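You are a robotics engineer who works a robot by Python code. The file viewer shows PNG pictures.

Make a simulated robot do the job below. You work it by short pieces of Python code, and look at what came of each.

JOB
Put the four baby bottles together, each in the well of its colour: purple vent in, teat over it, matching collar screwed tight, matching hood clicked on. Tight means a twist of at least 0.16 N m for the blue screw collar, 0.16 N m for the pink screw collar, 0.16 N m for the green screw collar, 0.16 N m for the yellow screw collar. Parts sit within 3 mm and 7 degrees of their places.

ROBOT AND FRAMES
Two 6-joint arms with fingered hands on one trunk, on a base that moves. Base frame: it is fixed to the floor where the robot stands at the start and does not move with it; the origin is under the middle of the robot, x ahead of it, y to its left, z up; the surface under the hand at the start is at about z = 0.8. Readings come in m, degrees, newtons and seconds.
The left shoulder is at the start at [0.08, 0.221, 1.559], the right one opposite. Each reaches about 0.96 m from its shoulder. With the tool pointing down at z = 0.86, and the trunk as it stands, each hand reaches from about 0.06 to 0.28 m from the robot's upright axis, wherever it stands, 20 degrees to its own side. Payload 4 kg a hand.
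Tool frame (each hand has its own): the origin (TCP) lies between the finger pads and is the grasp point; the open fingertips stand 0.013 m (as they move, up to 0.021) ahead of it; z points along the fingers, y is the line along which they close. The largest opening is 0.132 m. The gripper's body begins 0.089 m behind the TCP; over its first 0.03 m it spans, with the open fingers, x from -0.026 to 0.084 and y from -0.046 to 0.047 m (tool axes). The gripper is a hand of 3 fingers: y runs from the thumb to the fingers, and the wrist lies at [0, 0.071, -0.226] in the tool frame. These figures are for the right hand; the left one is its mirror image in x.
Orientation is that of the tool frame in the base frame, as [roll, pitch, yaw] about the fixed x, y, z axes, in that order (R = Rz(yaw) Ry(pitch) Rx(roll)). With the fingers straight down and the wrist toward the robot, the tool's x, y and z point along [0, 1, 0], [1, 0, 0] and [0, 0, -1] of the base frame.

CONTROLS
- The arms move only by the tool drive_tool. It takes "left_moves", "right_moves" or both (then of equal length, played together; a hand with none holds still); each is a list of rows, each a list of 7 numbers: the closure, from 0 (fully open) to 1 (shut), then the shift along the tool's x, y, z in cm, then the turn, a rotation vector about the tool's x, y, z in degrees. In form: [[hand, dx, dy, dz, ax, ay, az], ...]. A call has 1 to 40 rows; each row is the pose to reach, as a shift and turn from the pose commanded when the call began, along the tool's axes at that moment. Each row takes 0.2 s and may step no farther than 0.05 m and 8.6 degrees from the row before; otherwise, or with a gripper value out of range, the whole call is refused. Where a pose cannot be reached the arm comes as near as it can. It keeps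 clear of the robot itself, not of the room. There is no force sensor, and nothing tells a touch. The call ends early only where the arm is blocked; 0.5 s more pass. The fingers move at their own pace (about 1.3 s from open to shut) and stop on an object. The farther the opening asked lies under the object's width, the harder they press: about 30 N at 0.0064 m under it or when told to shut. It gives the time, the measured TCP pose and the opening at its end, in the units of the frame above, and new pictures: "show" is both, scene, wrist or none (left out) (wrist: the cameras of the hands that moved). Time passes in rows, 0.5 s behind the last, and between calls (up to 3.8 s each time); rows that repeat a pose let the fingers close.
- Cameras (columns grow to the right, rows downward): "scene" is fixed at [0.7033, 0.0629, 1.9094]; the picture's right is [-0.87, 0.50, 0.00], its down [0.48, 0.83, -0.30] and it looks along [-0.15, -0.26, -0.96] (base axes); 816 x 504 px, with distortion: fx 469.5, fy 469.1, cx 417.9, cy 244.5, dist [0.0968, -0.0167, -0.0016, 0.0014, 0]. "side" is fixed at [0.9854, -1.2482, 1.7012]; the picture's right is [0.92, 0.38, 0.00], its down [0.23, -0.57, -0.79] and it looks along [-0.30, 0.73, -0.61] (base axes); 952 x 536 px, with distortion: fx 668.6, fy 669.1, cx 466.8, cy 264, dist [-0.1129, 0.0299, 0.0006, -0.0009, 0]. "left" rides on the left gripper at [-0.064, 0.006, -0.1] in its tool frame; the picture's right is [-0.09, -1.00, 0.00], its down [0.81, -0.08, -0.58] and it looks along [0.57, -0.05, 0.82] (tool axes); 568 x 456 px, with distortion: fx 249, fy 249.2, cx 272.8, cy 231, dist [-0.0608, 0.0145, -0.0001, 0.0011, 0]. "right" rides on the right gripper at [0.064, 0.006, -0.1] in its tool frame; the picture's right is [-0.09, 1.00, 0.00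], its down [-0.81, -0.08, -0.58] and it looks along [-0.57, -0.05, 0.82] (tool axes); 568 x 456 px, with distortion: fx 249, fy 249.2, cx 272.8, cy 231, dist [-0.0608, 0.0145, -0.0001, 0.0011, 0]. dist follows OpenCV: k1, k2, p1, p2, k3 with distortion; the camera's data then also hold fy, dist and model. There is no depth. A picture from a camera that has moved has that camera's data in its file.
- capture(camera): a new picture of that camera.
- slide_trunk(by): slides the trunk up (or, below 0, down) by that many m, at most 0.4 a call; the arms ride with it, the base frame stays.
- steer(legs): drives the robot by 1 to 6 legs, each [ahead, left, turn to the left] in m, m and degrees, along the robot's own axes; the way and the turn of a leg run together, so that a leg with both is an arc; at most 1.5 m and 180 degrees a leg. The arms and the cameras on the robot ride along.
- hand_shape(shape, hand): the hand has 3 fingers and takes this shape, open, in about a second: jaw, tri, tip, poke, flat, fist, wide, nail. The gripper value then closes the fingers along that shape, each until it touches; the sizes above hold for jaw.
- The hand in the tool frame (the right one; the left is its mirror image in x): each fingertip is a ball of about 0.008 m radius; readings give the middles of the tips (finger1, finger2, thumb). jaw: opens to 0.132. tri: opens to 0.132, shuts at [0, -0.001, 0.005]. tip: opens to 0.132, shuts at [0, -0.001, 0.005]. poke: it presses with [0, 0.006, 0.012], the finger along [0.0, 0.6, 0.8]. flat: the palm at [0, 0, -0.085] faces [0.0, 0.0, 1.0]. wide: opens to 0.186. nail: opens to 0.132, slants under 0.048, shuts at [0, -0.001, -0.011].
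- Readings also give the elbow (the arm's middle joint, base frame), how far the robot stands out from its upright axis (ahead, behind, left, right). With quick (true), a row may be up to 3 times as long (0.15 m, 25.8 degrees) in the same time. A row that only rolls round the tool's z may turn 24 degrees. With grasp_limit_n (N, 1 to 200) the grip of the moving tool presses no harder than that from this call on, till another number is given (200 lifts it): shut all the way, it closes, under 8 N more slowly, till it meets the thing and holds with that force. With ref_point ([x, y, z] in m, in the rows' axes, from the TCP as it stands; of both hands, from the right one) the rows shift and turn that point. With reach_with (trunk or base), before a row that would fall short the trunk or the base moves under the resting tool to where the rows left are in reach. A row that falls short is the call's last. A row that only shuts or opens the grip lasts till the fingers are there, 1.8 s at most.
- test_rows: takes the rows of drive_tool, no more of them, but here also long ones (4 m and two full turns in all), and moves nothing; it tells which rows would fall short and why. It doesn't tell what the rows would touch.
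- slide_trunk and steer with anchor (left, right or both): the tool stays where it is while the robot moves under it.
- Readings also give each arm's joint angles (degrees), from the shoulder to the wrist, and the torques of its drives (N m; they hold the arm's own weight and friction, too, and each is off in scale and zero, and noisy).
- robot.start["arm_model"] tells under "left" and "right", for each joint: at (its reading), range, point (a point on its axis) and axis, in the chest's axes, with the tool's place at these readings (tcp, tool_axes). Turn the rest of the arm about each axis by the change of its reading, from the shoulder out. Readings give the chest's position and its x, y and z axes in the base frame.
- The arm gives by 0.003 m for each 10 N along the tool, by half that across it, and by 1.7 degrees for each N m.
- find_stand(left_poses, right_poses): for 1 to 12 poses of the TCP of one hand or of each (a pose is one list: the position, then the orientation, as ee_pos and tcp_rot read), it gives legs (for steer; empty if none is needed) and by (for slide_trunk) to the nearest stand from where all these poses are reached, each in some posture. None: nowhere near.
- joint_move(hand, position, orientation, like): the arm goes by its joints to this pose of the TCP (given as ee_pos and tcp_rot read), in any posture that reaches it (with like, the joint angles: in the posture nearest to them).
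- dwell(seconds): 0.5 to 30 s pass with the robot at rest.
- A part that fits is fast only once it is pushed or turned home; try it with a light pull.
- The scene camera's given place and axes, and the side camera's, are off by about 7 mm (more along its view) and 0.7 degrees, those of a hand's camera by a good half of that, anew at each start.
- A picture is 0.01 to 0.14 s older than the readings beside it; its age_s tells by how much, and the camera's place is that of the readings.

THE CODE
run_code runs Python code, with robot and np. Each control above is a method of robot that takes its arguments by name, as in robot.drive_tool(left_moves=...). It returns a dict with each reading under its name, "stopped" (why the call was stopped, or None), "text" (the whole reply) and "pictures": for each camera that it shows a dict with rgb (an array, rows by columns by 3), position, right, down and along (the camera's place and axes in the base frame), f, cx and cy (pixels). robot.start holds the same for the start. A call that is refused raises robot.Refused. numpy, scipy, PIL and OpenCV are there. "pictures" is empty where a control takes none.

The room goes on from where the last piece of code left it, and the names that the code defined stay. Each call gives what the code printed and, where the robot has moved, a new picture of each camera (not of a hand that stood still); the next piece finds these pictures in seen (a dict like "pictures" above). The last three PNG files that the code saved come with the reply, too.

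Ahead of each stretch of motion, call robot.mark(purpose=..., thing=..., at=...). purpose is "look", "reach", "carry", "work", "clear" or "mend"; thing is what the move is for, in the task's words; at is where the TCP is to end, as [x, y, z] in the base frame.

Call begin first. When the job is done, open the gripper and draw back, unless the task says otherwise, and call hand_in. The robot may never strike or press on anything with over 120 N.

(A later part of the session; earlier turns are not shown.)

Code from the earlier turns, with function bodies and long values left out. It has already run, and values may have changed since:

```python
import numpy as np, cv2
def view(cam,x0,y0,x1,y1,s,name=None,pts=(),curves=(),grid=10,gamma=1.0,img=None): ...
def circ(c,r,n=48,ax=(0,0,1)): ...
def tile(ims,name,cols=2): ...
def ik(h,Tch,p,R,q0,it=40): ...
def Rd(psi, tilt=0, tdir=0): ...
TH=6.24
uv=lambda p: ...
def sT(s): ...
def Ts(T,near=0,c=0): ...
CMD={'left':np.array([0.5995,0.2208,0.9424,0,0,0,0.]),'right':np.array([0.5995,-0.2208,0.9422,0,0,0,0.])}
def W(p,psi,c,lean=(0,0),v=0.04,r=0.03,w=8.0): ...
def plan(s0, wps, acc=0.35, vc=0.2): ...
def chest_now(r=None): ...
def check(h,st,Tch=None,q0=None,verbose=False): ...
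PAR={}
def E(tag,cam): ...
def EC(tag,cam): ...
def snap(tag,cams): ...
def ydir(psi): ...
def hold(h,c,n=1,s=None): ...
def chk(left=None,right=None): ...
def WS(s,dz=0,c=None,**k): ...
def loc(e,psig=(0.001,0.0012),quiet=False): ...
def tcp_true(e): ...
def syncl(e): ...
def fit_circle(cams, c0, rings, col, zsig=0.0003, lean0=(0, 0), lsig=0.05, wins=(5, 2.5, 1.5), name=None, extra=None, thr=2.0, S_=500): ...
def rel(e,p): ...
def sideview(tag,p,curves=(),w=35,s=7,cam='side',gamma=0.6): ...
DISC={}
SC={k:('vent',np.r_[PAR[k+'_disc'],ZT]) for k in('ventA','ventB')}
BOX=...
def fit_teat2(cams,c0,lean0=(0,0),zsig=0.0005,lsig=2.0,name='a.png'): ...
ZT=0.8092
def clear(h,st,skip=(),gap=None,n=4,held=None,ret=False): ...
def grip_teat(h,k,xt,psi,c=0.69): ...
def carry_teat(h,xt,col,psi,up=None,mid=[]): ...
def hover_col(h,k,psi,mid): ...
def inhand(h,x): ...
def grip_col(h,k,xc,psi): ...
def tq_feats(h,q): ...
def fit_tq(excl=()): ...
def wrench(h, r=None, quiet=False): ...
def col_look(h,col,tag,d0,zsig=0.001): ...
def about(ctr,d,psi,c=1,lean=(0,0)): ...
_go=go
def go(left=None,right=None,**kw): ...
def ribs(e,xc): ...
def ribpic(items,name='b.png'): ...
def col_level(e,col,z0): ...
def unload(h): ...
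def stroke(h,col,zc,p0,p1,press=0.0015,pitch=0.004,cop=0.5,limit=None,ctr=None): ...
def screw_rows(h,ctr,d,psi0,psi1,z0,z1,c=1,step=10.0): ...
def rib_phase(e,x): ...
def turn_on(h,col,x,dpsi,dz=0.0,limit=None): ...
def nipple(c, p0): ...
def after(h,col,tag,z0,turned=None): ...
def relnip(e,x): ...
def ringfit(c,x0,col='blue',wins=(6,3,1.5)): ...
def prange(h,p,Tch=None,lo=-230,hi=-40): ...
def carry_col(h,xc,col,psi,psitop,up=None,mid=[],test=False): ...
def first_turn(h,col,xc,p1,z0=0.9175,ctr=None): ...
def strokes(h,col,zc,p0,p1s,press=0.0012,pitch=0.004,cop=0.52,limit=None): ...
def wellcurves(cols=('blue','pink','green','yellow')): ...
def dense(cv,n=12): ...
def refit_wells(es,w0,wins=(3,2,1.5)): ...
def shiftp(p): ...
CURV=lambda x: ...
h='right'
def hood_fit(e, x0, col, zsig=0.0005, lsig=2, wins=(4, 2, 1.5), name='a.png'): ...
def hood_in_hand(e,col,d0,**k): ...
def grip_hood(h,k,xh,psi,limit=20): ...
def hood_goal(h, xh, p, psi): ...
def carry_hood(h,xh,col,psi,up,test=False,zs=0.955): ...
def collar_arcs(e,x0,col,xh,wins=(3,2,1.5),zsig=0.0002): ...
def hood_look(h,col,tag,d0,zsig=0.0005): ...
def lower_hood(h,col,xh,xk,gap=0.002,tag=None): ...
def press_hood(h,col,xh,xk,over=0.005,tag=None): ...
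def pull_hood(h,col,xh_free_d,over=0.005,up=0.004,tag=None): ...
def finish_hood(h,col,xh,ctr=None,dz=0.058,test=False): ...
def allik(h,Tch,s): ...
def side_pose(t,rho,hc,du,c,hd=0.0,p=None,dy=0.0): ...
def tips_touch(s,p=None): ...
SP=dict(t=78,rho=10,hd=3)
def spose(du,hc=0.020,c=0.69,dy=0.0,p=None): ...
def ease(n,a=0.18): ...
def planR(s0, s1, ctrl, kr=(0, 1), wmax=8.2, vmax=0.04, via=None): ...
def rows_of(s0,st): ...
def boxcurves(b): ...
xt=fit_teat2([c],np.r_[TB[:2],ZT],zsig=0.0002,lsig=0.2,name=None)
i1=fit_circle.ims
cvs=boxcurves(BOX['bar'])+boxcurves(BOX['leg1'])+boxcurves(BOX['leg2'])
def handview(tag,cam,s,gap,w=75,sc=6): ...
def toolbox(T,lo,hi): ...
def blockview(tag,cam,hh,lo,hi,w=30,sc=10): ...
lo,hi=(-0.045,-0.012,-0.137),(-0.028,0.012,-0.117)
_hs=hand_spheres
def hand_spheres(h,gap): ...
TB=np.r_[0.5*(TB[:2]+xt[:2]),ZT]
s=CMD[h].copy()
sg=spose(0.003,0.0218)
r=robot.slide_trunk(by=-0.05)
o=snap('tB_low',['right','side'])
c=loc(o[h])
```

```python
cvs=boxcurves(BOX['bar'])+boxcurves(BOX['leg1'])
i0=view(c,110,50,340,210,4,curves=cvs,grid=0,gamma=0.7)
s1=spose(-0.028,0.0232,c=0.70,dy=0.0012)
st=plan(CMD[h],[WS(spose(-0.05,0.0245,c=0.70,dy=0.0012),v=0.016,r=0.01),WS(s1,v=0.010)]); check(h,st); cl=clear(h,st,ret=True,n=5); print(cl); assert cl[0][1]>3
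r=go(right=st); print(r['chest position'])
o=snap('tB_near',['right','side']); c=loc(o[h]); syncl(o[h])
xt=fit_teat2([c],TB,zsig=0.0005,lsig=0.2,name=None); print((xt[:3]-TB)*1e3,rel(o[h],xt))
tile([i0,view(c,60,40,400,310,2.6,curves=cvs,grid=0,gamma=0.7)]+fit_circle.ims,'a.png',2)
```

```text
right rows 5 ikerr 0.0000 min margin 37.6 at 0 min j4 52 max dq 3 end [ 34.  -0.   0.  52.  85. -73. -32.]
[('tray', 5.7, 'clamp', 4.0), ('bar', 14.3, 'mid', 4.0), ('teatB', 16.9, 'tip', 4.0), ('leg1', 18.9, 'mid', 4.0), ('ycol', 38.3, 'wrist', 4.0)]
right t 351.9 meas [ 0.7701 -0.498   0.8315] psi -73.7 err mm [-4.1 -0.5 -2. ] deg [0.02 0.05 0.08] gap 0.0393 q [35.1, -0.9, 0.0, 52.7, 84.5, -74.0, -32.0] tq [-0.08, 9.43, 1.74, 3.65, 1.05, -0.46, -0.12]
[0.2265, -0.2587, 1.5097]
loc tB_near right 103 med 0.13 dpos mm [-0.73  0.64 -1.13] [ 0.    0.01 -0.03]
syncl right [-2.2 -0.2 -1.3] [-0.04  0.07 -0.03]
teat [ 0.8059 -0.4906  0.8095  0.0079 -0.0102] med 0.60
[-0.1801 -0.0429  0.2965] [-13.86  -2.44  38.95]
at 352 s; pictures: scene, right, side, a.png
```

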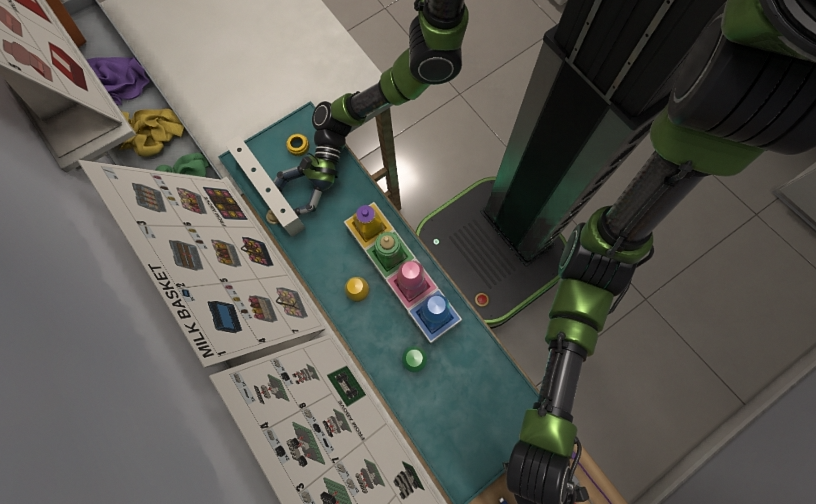

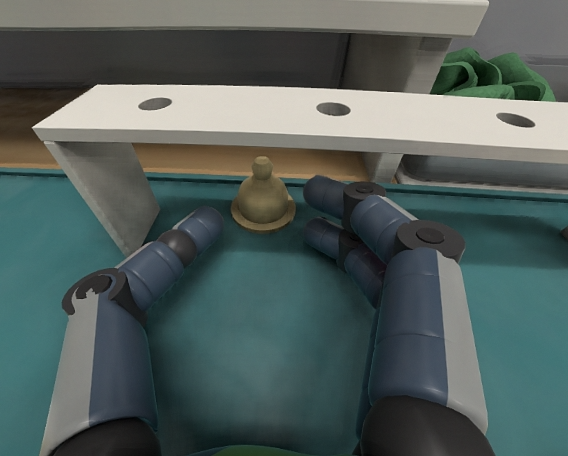

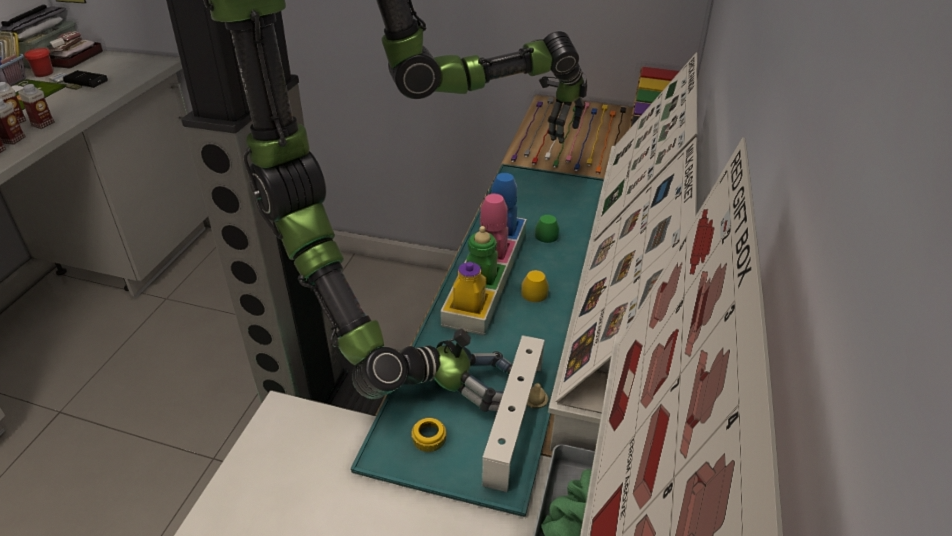

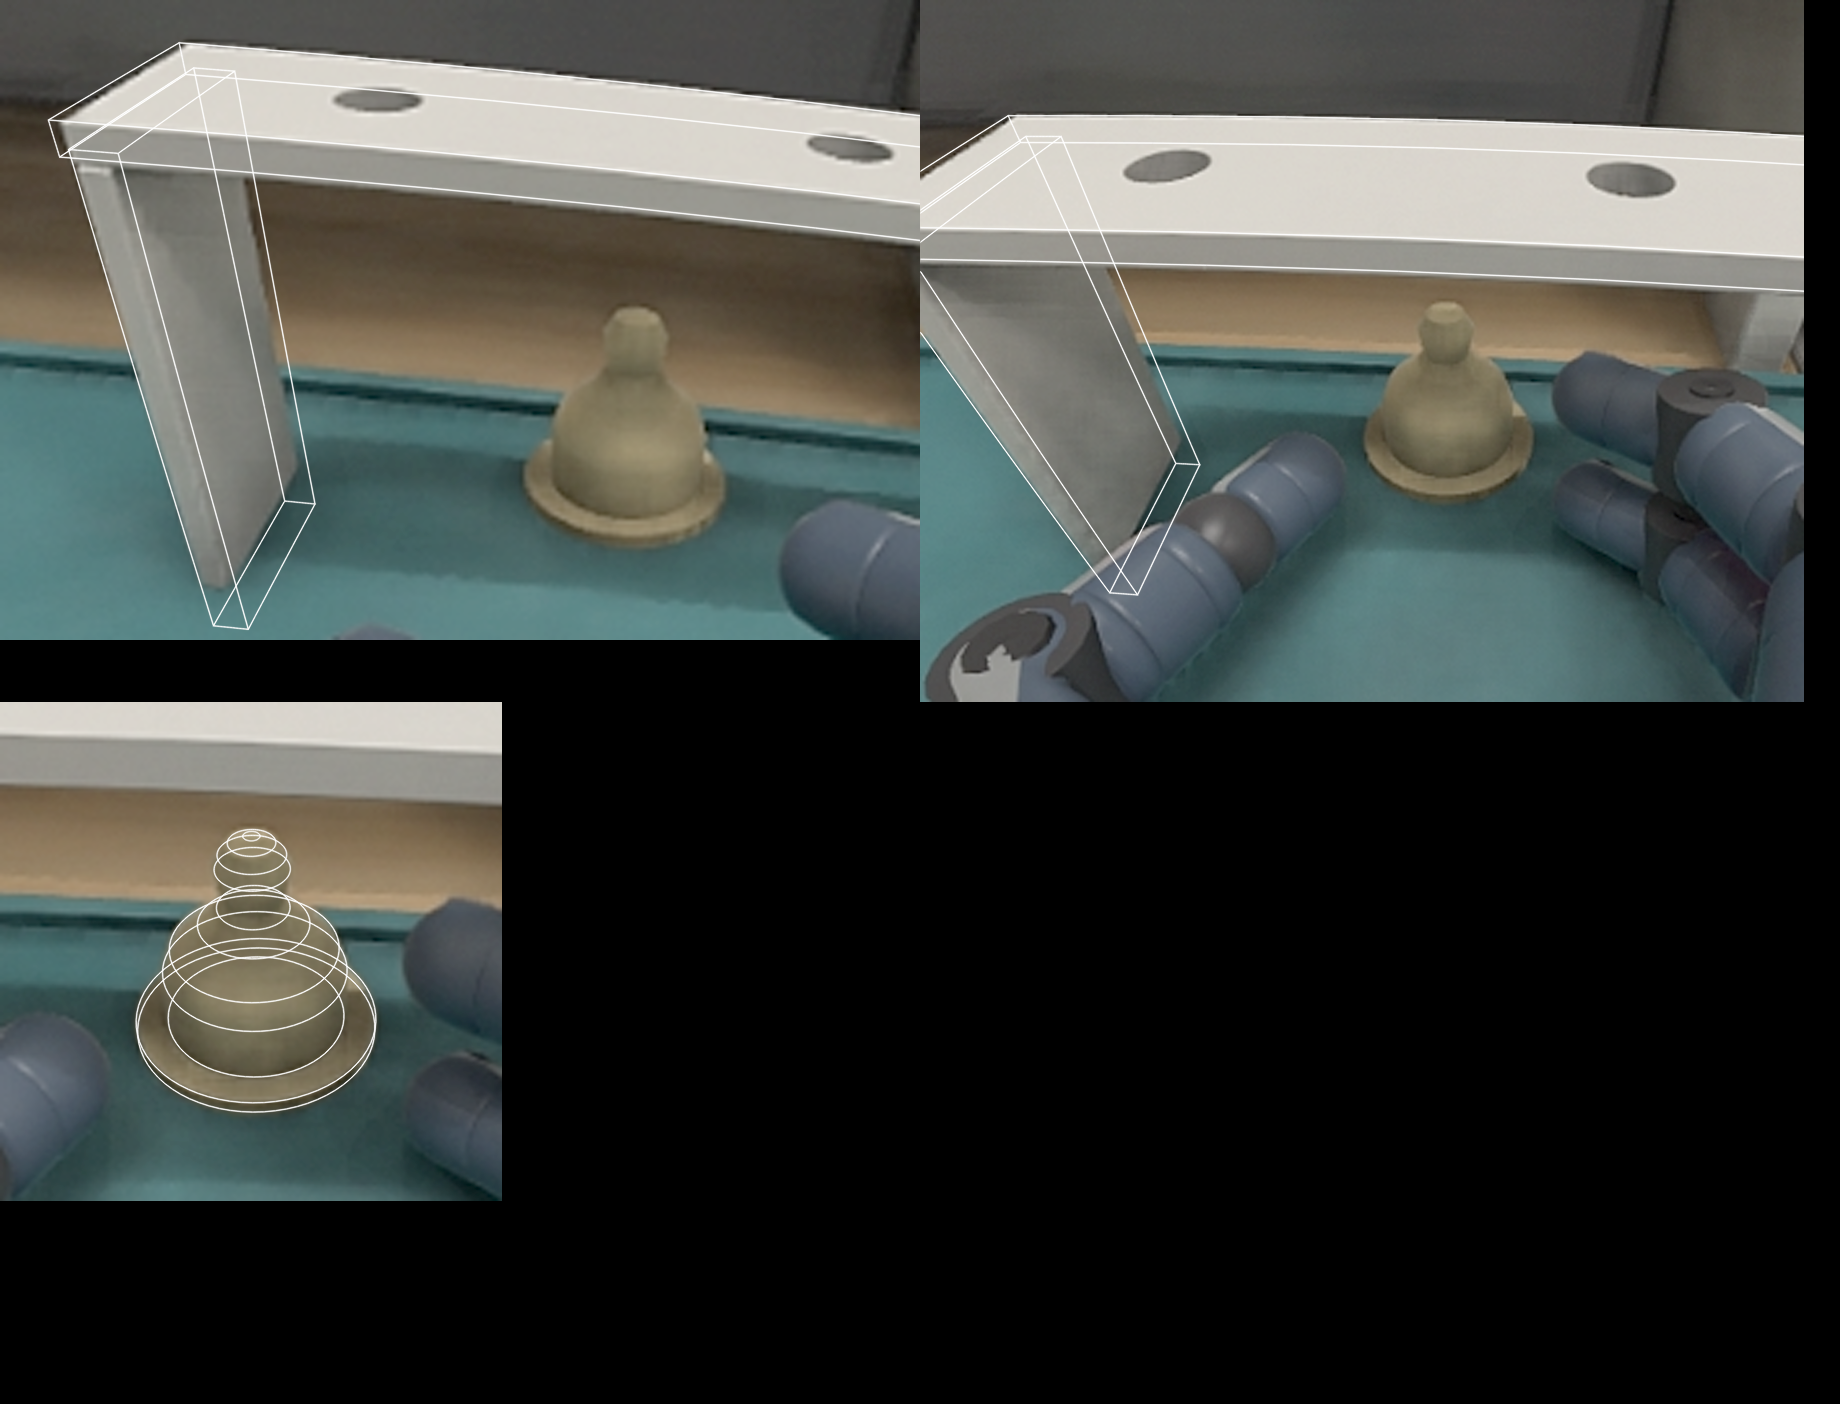

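```python
sg=spose(0.004,0.0222,c=0.705,dy=0.0012); print(tips_touch(sg))
st=plan(CMD[h],[WS(spose(-0.012,0.0226,c=0.705,dy=0.0012),v=0.010,r=0.003),WS(sg,v=0.006)]); check(h,st); cl=clear(h,st,ret=True,n=5); print(cl); assert cl[0][1]>3
r=go(right=np.r_[st,hold(h,1,1,st[-1])],grasp_limit_n=4); print(r[h+'_fingertips'])
o=snap('tB_grip',['right','side']); c=loc(o[h]); syncl(o[h])
xt=fit_teat2([c],TB,zsig=0.001,lsig=8,name=None); print((xt[:3]-TB)*1e3,rel(o[h],xt))
tile([view(c,190,140,350,300,5,grid=0,gamma=0.7)]+fit_circle.ims+[sideview('tB_grip',TB+[0,0,0.015],w=25,s=10)],'a.png',3)
```

```text
[('up', 'open clr 14.8', 'y 11.6', 'u 7.9 h 35.0'), ('low', 'open clr 6.5', 'y 20.5', 'u 3.3 h 12.7'), ('th', 'open clr 4.9', 'y 21.8', 'u 2.0 h 20.0')]
right rows 5 ikerr 0.0000 min margin 42.1 at 0 min j4 46 max dq 1 end [ 31.   5.   0.  46.  87. -71. -33.]
[('tray', 4.7, 'clamp', 0.0), ('teatB', 4.7, 'tip', 3.5), ('leg1', 4.9, 'mid', 4.0), ('bar', 6.0, 'prox', 4.0), ('ycol', 18.3, 'wrist', 4.0)]
right t 354.8 meas [ 0.8082 -0.491   0.832 ] psi -73.7 err mm [ 2.5  0.8 -0.5] deg [0.02 0.05 0.08] gap 0.0174 q [30.7, 4.1, 0.0, 46.8, 87.5, -70.6, -32.7] tq [0.4, 11.08, 1.81, 3.52, 0.91, -0.51, -0.17]
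[[0.0122, 0.0093, 0.0053], [-0.0111, 0.0186, 0.0044], [0.0002, -0.0219, 0.0046]]
loc tB_grip right 96 med 0.23 dpos mm [ 1.03 -0.25  0.11] [ 0.01  0.01 -0.03]
syncl right [2.9 1.  0.3] [0.04 0.11 0.06]
teat [  0.7397  -0.4975   0.8851  19.7423 -10.5421] med 0.62
[-66.3882  -6.9667  75.8524] [ 35.01  -2.19 -79.35]
at 355 s; pictures: scene, right, side
```

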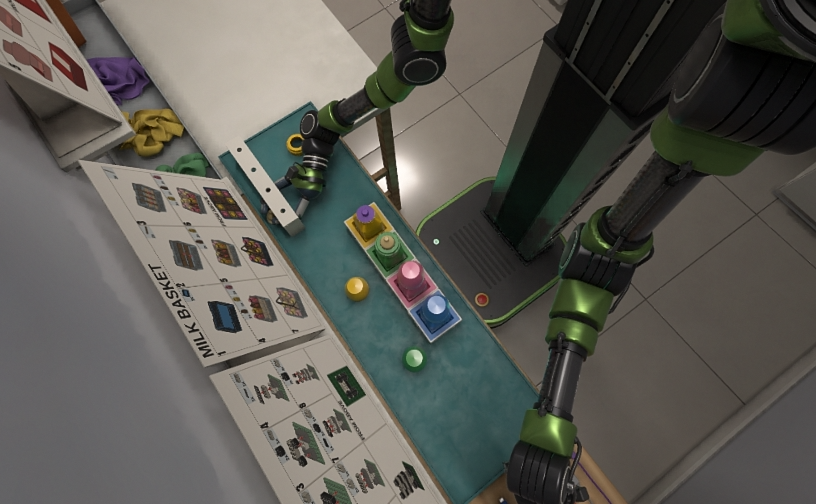

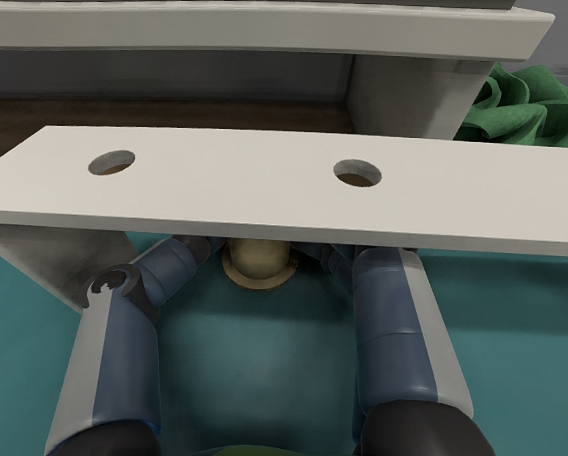

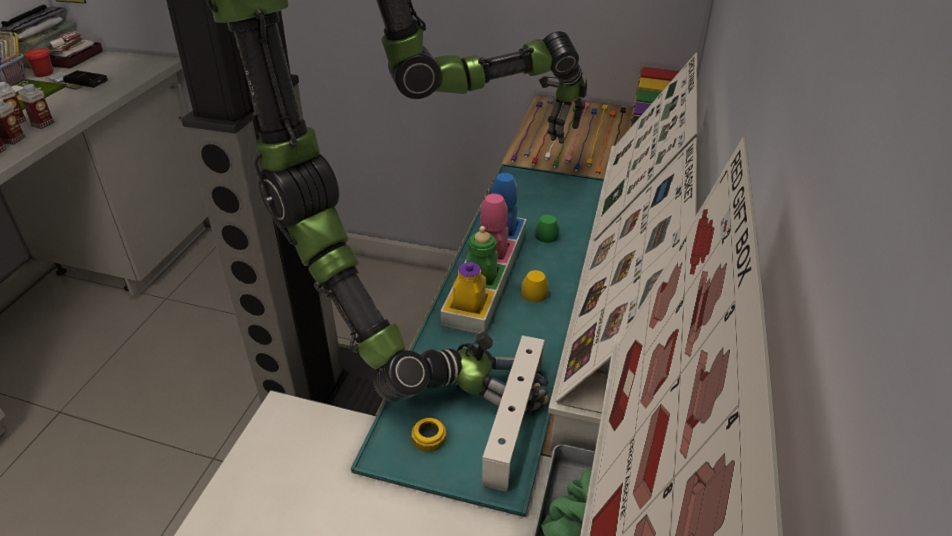

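```python
xf=fit_circle([c],np.r_[TB[:2]+[-0.002,0],ZT],[(0.0203,0.0,1,1)],'',zsig=0.0002,wins=(4,2)) if False else None
s0=CMD[h].copy(); a=np.radians(TH+SP['hd']); ud=np.array([np.cos(a),np.sin(a),0])
s1=s0.copy(); s1[:3]+=-0.03*ud+[0,0,0.0008]; s2=s0.copy(); s2[:3]+=-0.088*ud+[0,0,0.0012]
st=plan(s0,[WS(s1,v=0.008,r=0.005),WS(s2,v=0.013)]); check(h,st); cl=clear(h,st,gap=0.028,skip=('teatB',),ret=True,n=5); print(cl)
robot.mark(purpose='carry',thing='teat',at=s2[:3].tolist())
r=go(right=st); print(r[h+'_fingertips'])
o=snap('tB_out',['right','side','scene']); c=loc(o[h]); syncl(o[h])
p0=TB-0.09*ud
xt=fit_teat2([c],p0,zsig=0.002,lsig=8,name=None); print(uv(xt[:3]),rel(o[h],xt))
tile([view(c,190,150,350,310,4,grid=0,gamma=0.7)]+fit_circle.ims+[sideview('tB_out',p0+[0,0,0.015],w=25,s=10)],'a.png',3)
```

```text
right rows 9 ikerr 0.0000 min margin 35.2 at 8 min j4 47 max dq 2 end [ 42.  -6.   0.  59.  80. -80. -32.]
[('tray', 5.3, 'tip', 0.0), ('bar', 6.9, 'prox', 0.0), ('leg1', 8.7, 'mid', 0.0), ('ycol', 20.9, 'wrist', 0.0), ('ledge', 47.6, 'tip', 0.0)]
right t 357.3 meas [ 0.7201 -0.5067  0.8342] psi -73.7 err mm [-2.  -0.2  0.2] deg [-0.03 -0.06  0.02] gap 0.0166 q [43.0, -7.2, 0.0, 59.8, 79.6, -80.4, -32.1] tq [0.47, 5.54, 1.64, 3.75, 1.06, -0.51, -0.16]
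[[0.0114, 0.0065, 0.004], [-0.0112, 0.0181, 0.0048], [0.0004, -0.0186, 0.0033]]
loc tB_out right 144 med 0.10 dpos mm [ 0.21 -0.5  -0.93] [ 0.    0.06 -0.08]
syncl right [-1.2 -0.4  0.7] [-0.13 -0.23 -0.07]
teat [ 0.7187 -0.506   0.8084  0.6596  0.3815] med 0.14
[ 0.6594 -0.5811] [-25.81  -4.03   4.24]
at 357 s; pictures: scene, right, side, a.png
```

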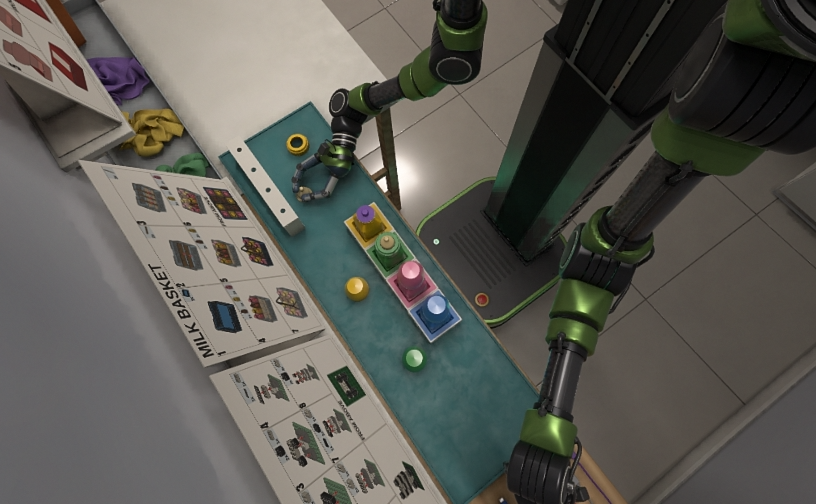

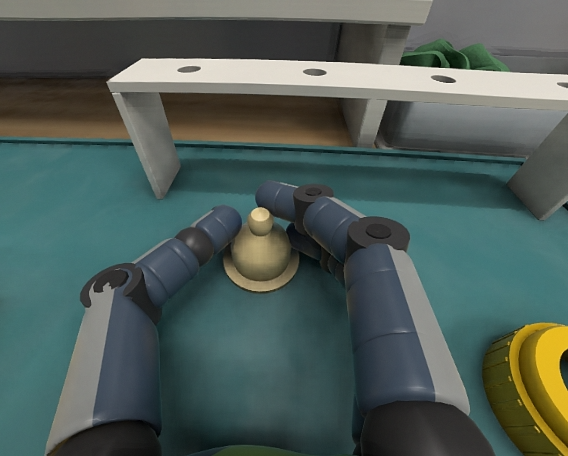

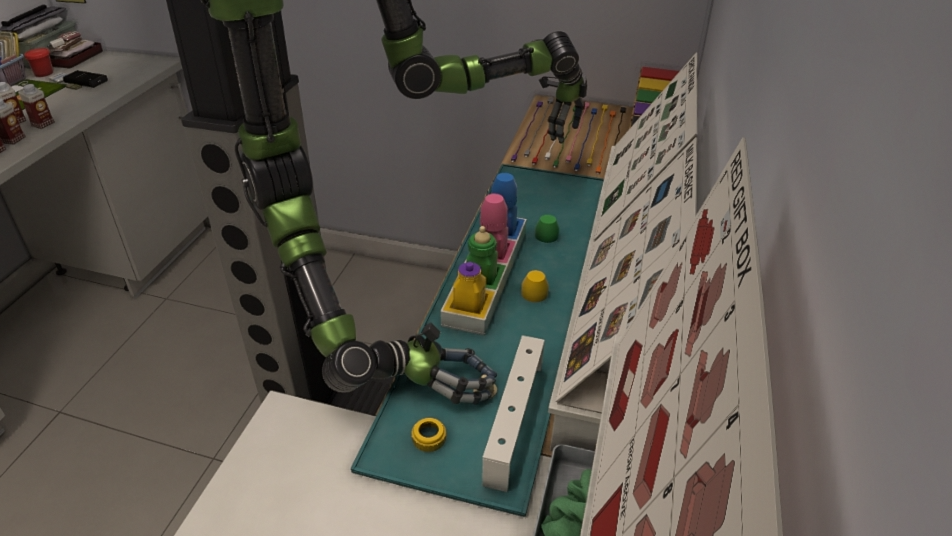

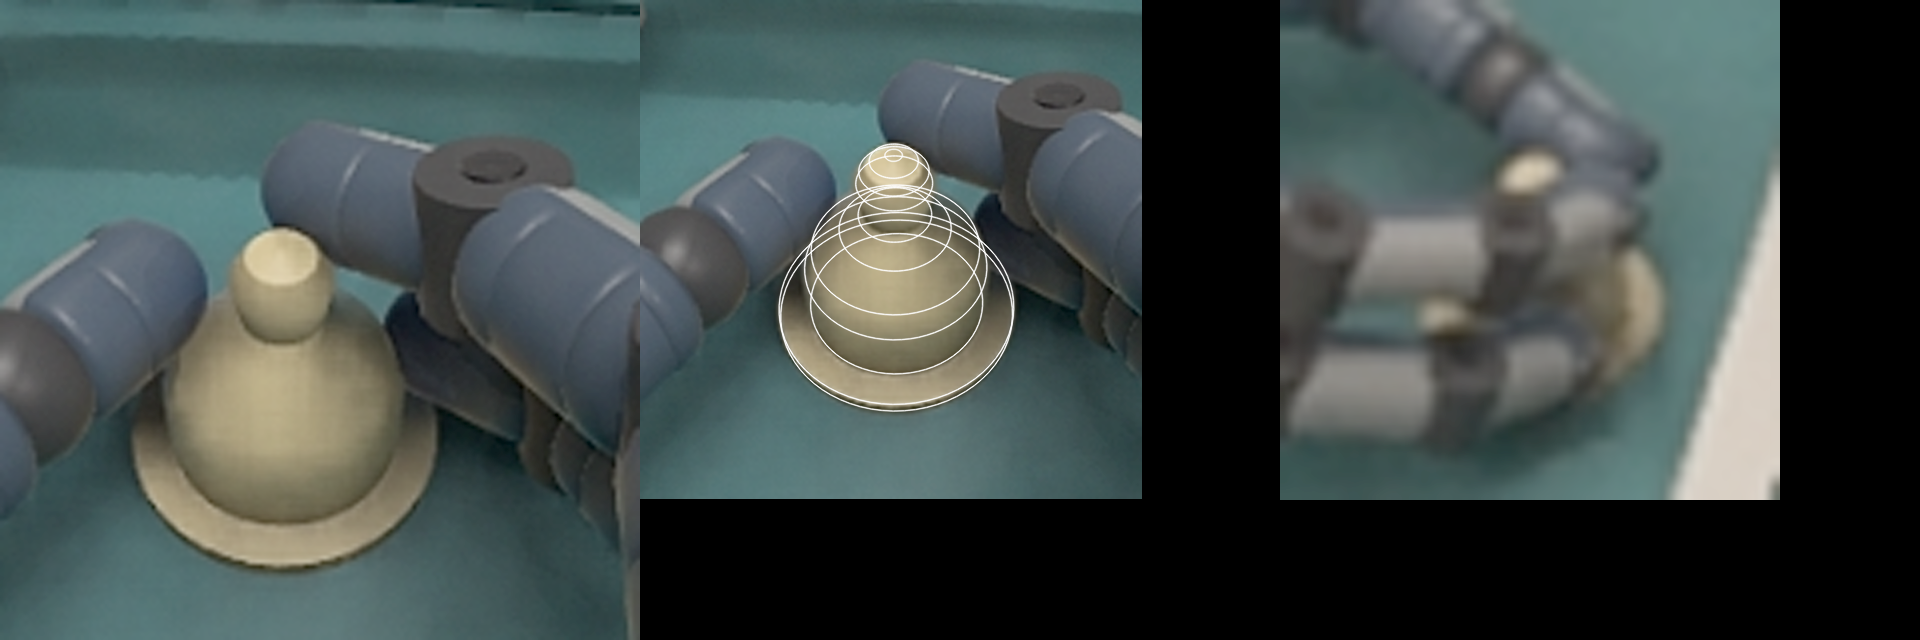

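```python
TB=np.r_[xt[:2],ZT]; SC['teatB']=('teat',TB.copy())
s=hold(h,0.66)[0]; sU=s.copy(); sU[2]+=0.075; print(clear(h,np.linspace(s,sU,8),ret=True))
robot.mark(purpose='clear',thing='teat',at=sU[:3].tolist())
r=go(right=hold(h,0.66),grasp_limit_n=7)
r=robot.slide_trunk(by=0.075); LAST=r
for k in CMD: CMD[k][2]+=0.075
print(r['stopped'],r['right_ee_pos'],r['left_ee_pos'],r['chest position'],r['right_joint angles'],r['trunk travel left (down, up)'])
o=snap('tB_free',['right','side']); c=loc(o[h]); syncl(o[h])
xt=fit_teat2([c],TB,zsig=0.0002,lsig=0.3,name='a.png'); print((xt[:3]-TB)*1e3); TB=np.r_[xt[:2],ZT]; SC['teatB']=('teat',TB.copy())
Tch=chest_now()
def prange2(h,p,q0,lo,hi,Tch=None):
    Tch=chest_now() if Tch is None else Tch; mid=(lo+hi)//2; out={}; q0=ik(h,Tch,p,Rd(mid),q0,80)[0]
    for rng in(range(mid,hi,2),range(mid,lo,-2)):
        q=q0
        for a in rng: q,e,m=ik(h,Tch,p,Rd(a),q,20); out[a]=(m if e<1e-3 else -99)
    ok=[a for a in out if out[a]>2]; return min(ok),max(ok),np.round(q0)
qn=[0,0,0,80,40,-85,85]
for nm,p in[('teat',np.r_[TB[:2],0.826]),('yel',np.r_[DISC['yellow'][:2],0.932]),('yel',np.r_[DISC['yellow'][:2],0.965]),('yel',np.r_[DISC['yellow'][:2],1.005]),('ycol',np.r_[PAR['ycol'],0.824]),('yhood',np.r_[PAR['yhood'],0.827])]: print(nm,p,prange2(h,p,qn,-190,10))
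```

```text
[('tray', 7.0, 'clamp', 0.0), ('teatB', 8.6, 'tip', 0.0), ('bar', 23.7, 'tip', 3.0), ('ycol', 34.9, 'mid', 0.0)]
right t 358.5 meas [ 0.7199 -0.5066  0.8342] psi -73.7 err mm [-0.9  0.3 -0.6] deg [0.11 0.17 0.09] gap 0.0439 q [43.0, -7.2, 0.0, 59.8, 79.6, -80.4, -32.1] tq [0.21, 6.49, 1.59, 3.46, 1.09, -0.5, -0.16]
None [0.7209, -0.5067, 0.9082] [0.6314, 0.2975, 0.9954] [0.2266, -0.2601, 1.5816] [43.0, -7.4, 0.0, 60.1, 79.6, -80.4, -31.9] [-0.837, 0.003]
loc tB_free right 169 med 0.11 dpos mm [ 0.27 -0.92  0.3 ] [-0.   -0.03 -0.01]
syncl right [ 0.2 -0.7 -0.6] [0.07 0.19 0.12]
teat [ 0.7175 -0.5065  0.8092  0.0241  0.0197] med 0.03
[-1.1733 -0.4851  0.0096]
teat [ 0.7175 -0.5065  0.826 ] (-180, 8, array([ 21.,  11.,   0.,  56.,  39., -81.,  64.]))
yel [ 0.619  -0.3367  0.932 ] (-148, -36, array([ -6., -12.,   0., 100.,  40., -81.,  98.]))
yel [ 0.619  -0.3367  0.965 ] (-148, -46, array([ -6., -12.,   0., 106.,  39., -85., 102.]))
yel [ 0.619  -0.3367  1.005 ] (-148, -54, array([ -6., -12.,   0., 112.,  39., -90., 106.]))
ycol [ 0.67   -0.6357  0.824 ] (-188, 8, array([ 40.,  13.,   0.,  52.,  32., -91.,  49.]))
yhood [ 0.7172 -0.2221  0.827 ] (-142, -42, array([-19.,  16.,   0.,  49.,  45., -56.,  91.]))
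at 360 s; pictures: scene, right, left, side, a.png
```

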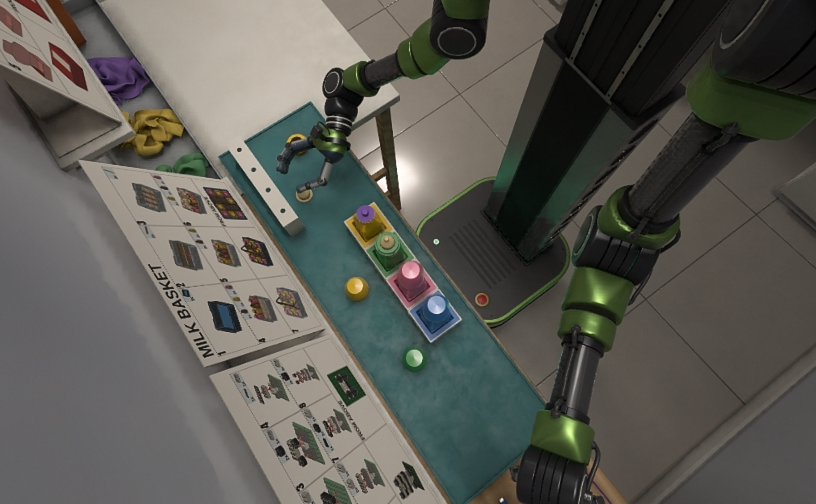

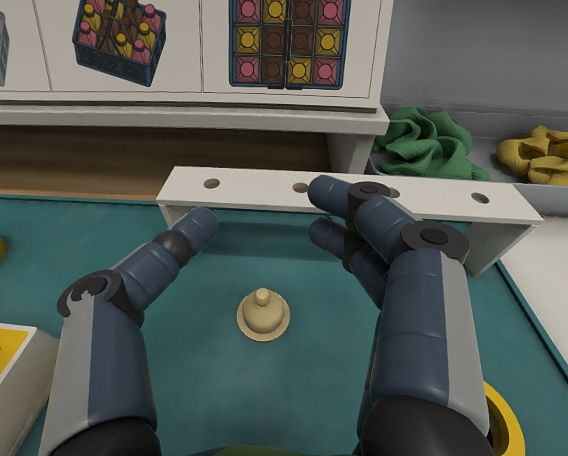

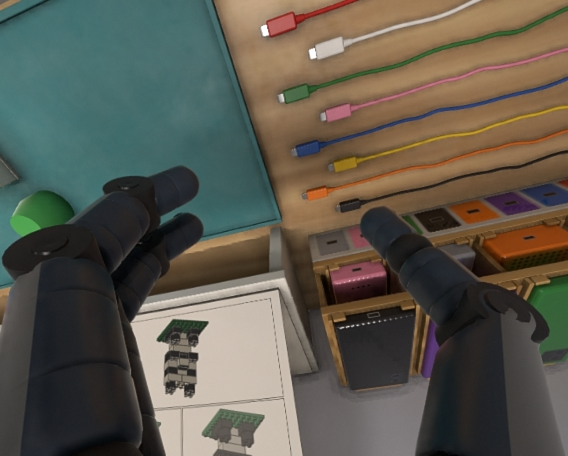

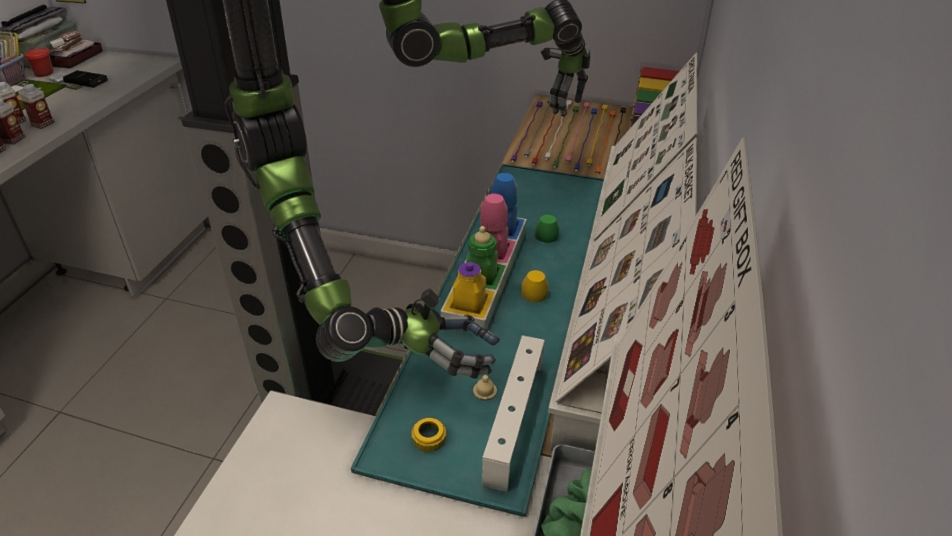

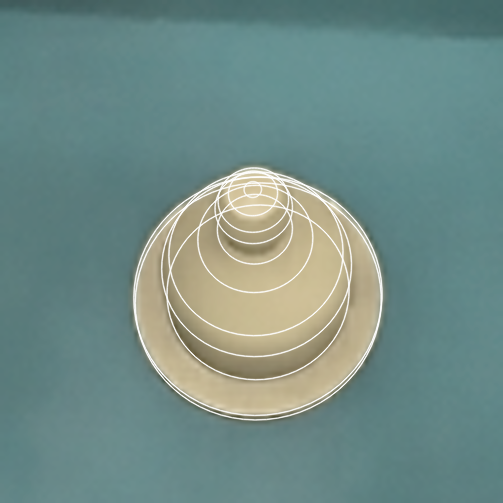

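```python
psi=-80; g=np.r_[TB[:2],ZT+0.0168]-0.0012*ydir(psi)
sH=np.r_[g+[0,0,0.038],psi,0,0,0.67]
st=planR(CMD[h],sH,[g+[-0.004,0,0.09],g+[0,0,0.075]],kr=(0,0.85))
chk(right=st); cl=clear(h,np.r_[st,[np.r_[g,psi,0,0,0.69]]],skip=('tray',),ret=True,n=5); print(cl); assert cl[0][1]>3
t=_go(right=st,test=True); assert 'every row is in reach' in t['text']
robot.mark(purpose='reach',thing='teat',at=g.tolist())
r=go(right=st)
o=snap('tB_hover',[h]); c=loc(o[h]); syncl(o[h])
xt=fit_teat2([c],TB,zsig=0.0002,lsig=0.2,name='a.png'); print((xt[:3]-TB)*1e3,rel(o[h],xt))
```

```text
right rows 13 ikerr 0.0000 min margin 20.6 at 10 min j4 64 max dq 13 end [ 20.   9.   0.  65.  36. -93.  62.]
arm gap 0.321 at 2
[('teatB', 5.2, 'tip', 13.0), ('bar', 18.8, 'prox', 13.0), ('leg1', 39.9, 'mid', 13.0), ('ledge', 44.0, 'cam', 13.0), ('board', 50.4, 'cam', 13.0)]
every row is in reach
right fingertips at the last pose, as now bent (base frame): [[0.733, -0.532, 0.859], [0.709, -0.536, 0.859], [0.711, -0.474, 0.86]]
right t 363.1 meas [ 0.7161 -0.5051  0.8637] psi -80.3 err mm [-1.2  0.2 -0.3] deg [-0.3  -0.18 -0.13] gap 0.0448 q [20.5, 8.4, 0.0, 66.3, 35.9, -92.6, 61.5] tq [0.25, 15.37, 1.82, 4.19, 0.67, -0.2, -0.09]
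loc tB_hover right 120 med 0.32 dpos mm [ 0.95  0.95 -0.62] [ 0.   -0.03  0.07]
syncl right [-0.8 -0.1  0.1] [-0.25 -0.19 -0.2 ]
teat [ 0.7176 -0.5065  0.8092  0.0223  0.018 ] med 0.05
[ 0.1384 -0.0589  0.001 ] [ 0.82  1.09 54.88]
at 363 s; pictures: scene, right, side, a.png
```

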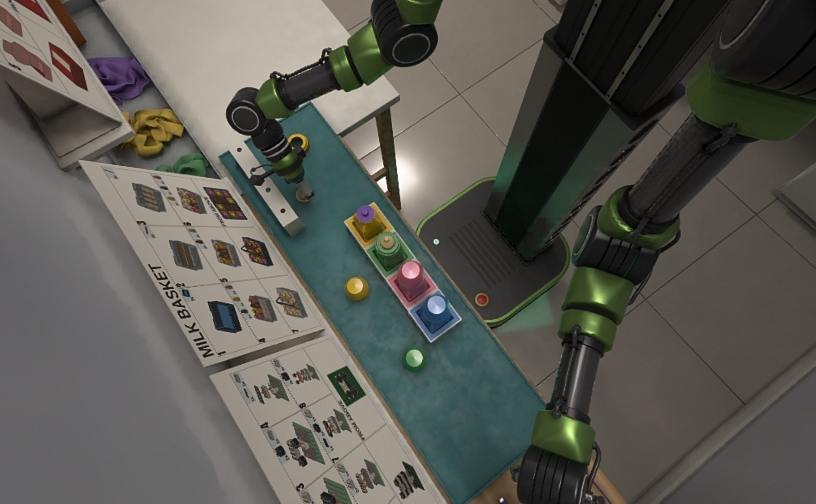

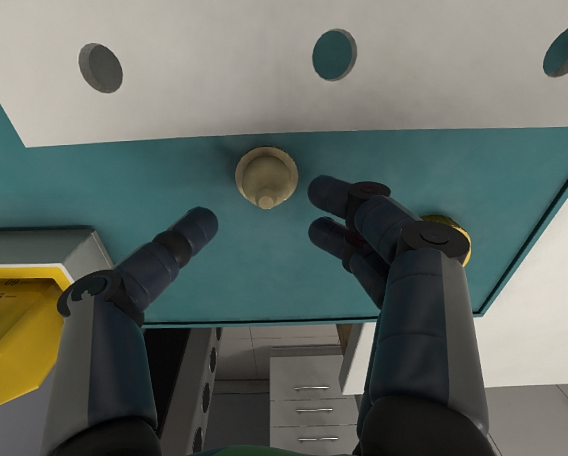

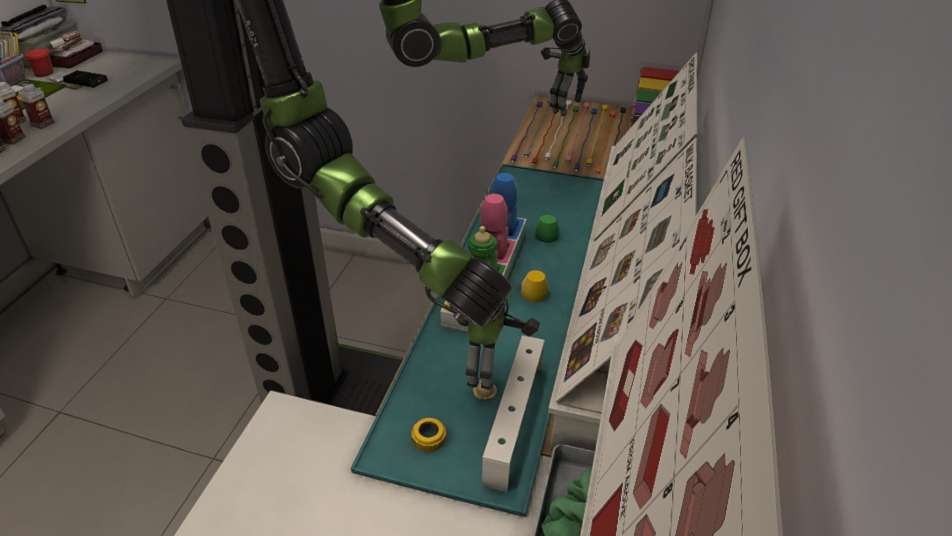

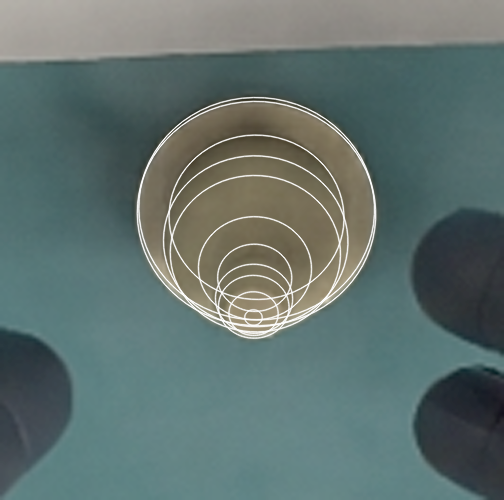

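```python
d_nom=None
xt2=grip_teat(h,'B',xt,psi)
```

```text
right rows 5 ikerr 0.0000 min margin 24.3 at 0 min j4 53 max dq 4 end [ 20.  13.   0.  53.  36. -86.  56.]
clear right [('bar', 18.6, 'mid', 2.5), ('leg1', 39.8, 'mid', 2.5), ('ledge', 43.8, 'cam', 4.0), ('board', 50.3, 'cam', 4.0)]
right t 365.9 meas [ 0.7168 -0.5053  0.825 ] psi -79.8 err mm [-0.6  0.  -1. ] deg [0.2  0.06 0.21] gap 0.026 q [20.4, 12.5, 0.0, 53.5, 35.9, -86.3, 56.5] tq [0.29, 15.57, 1.75, 4.08, 0.58, -0.27, -0.06]
[[0.0127, 0.0197, 0.0047], [-0.0126, 0.02, 0.0047], [0.0, -0.0203, 0.0032]]
loc tB_grip right 112 med 0.15 dpos mm [ 1.44 -0.1  -0.38] [0.02 0.01 0.01]
syncl right [ 0.4  0.8 -0.9] [0.2  0.06 0.29]
teat [ 0.7177 -0.506   0.8091  1.3627 -0.4139] med 0.26
teat in tool [-0.34  1.45 16.  ]
at 366 s; pictures: scene, right, side, a.png
```

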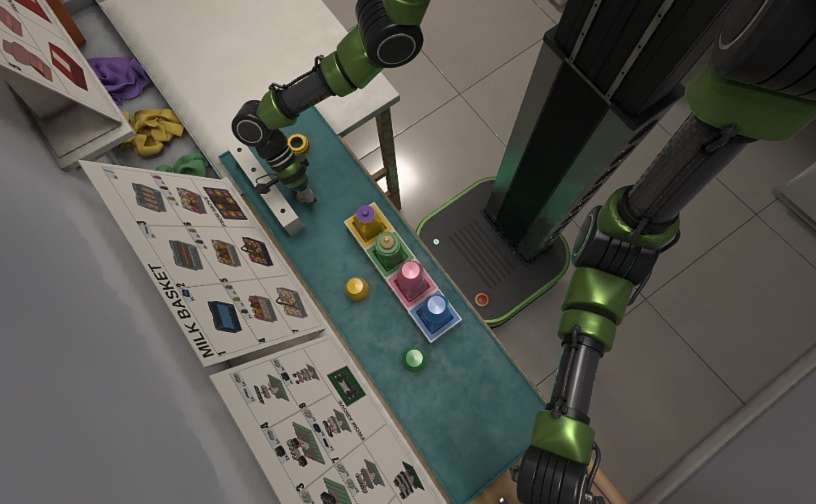

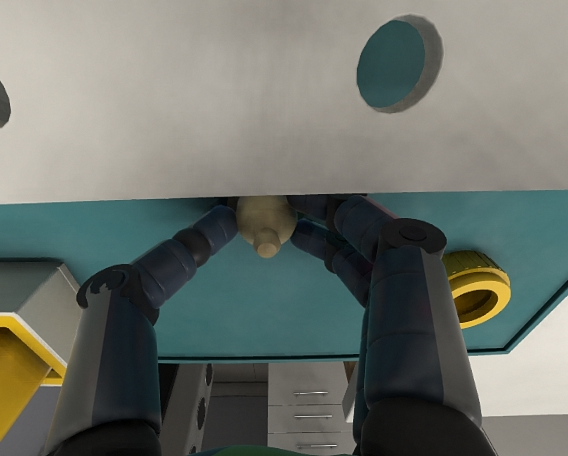

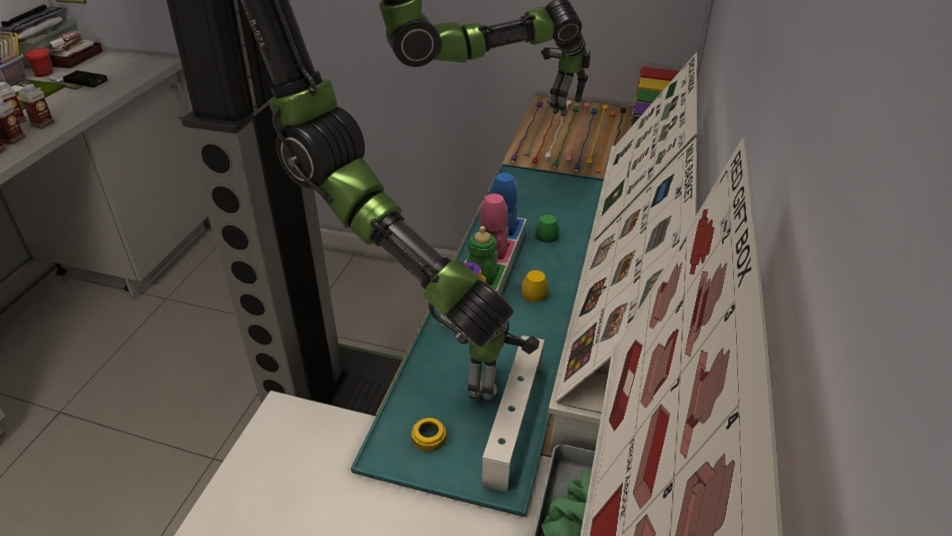

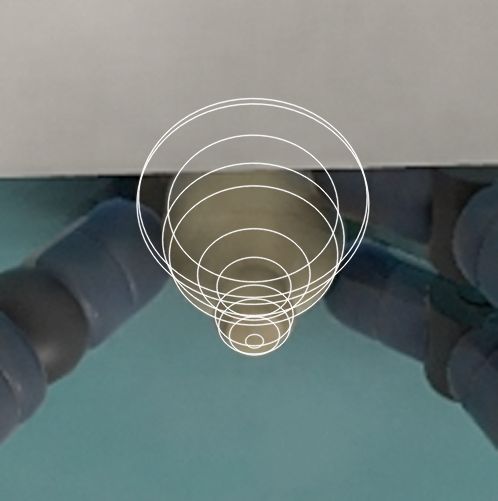

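```python
s0=CMD[h].copy()
upt=[WS(s0,0.02,v=0.012,r=0.005),W(s0[:3]+[-0.02,0.02,0.15],-86,1,v=0.035,r=0.05)]
xt,tgt=carry_teat(h,xt2,'yellow',-95,up=upt)
```

```text
right rows 14 ikerr 0.0000 min margin 13.0 at 5 min j4 55 max dq 9 end [ -7. -13.   0. 106.  38. -81. 106.]
arm gap 0.322 at 13
[('ventA', 14.3, 'held', 13.0), ('bar', 18.0, 'mid', 0.0), ('yellowbot', 21.9, 'held', 13.0), ('teat_green', 38.0, 'mid', 13.0)]
right t 369.3 meas [ 0.6215 -0.3347  0.962 ] psi -95.3 err mm [ 1.6  0.6 -0.5] deg [-0.3  -0.03 -0.3 ] gap 0.0243 q [-7.0, -13.6, 0.0, 106.4, 38.2, -80.3, 105.7] tq [-0.15, 6.72, 1.68, 5.51, 0.71, 0.09, -0.08]
loc tyellow_near right 194 med 0.23 dpos mm [ 0.31 -0.72  0.67] [ 0.01 -0.01  0.05]
syncl right [1.2 0.2 1.2] [-0.31 -0.1  -0.33]
teat [ 0.6219 -0.3361  0.9481  0.6938 -1.9274] med 0.31
teat in tool [ 0.79  0.94 15.61]
purple circle [ 0.6183 -0.3369  0.9255  0.0001  0.0001] med 0.03 [8]
disc-tgt [-1.009  -0.2377] teat-tgt [ 2.5441  0.5633 20.5877]
at 369 s; pictures: scene, right, side, a.png
```

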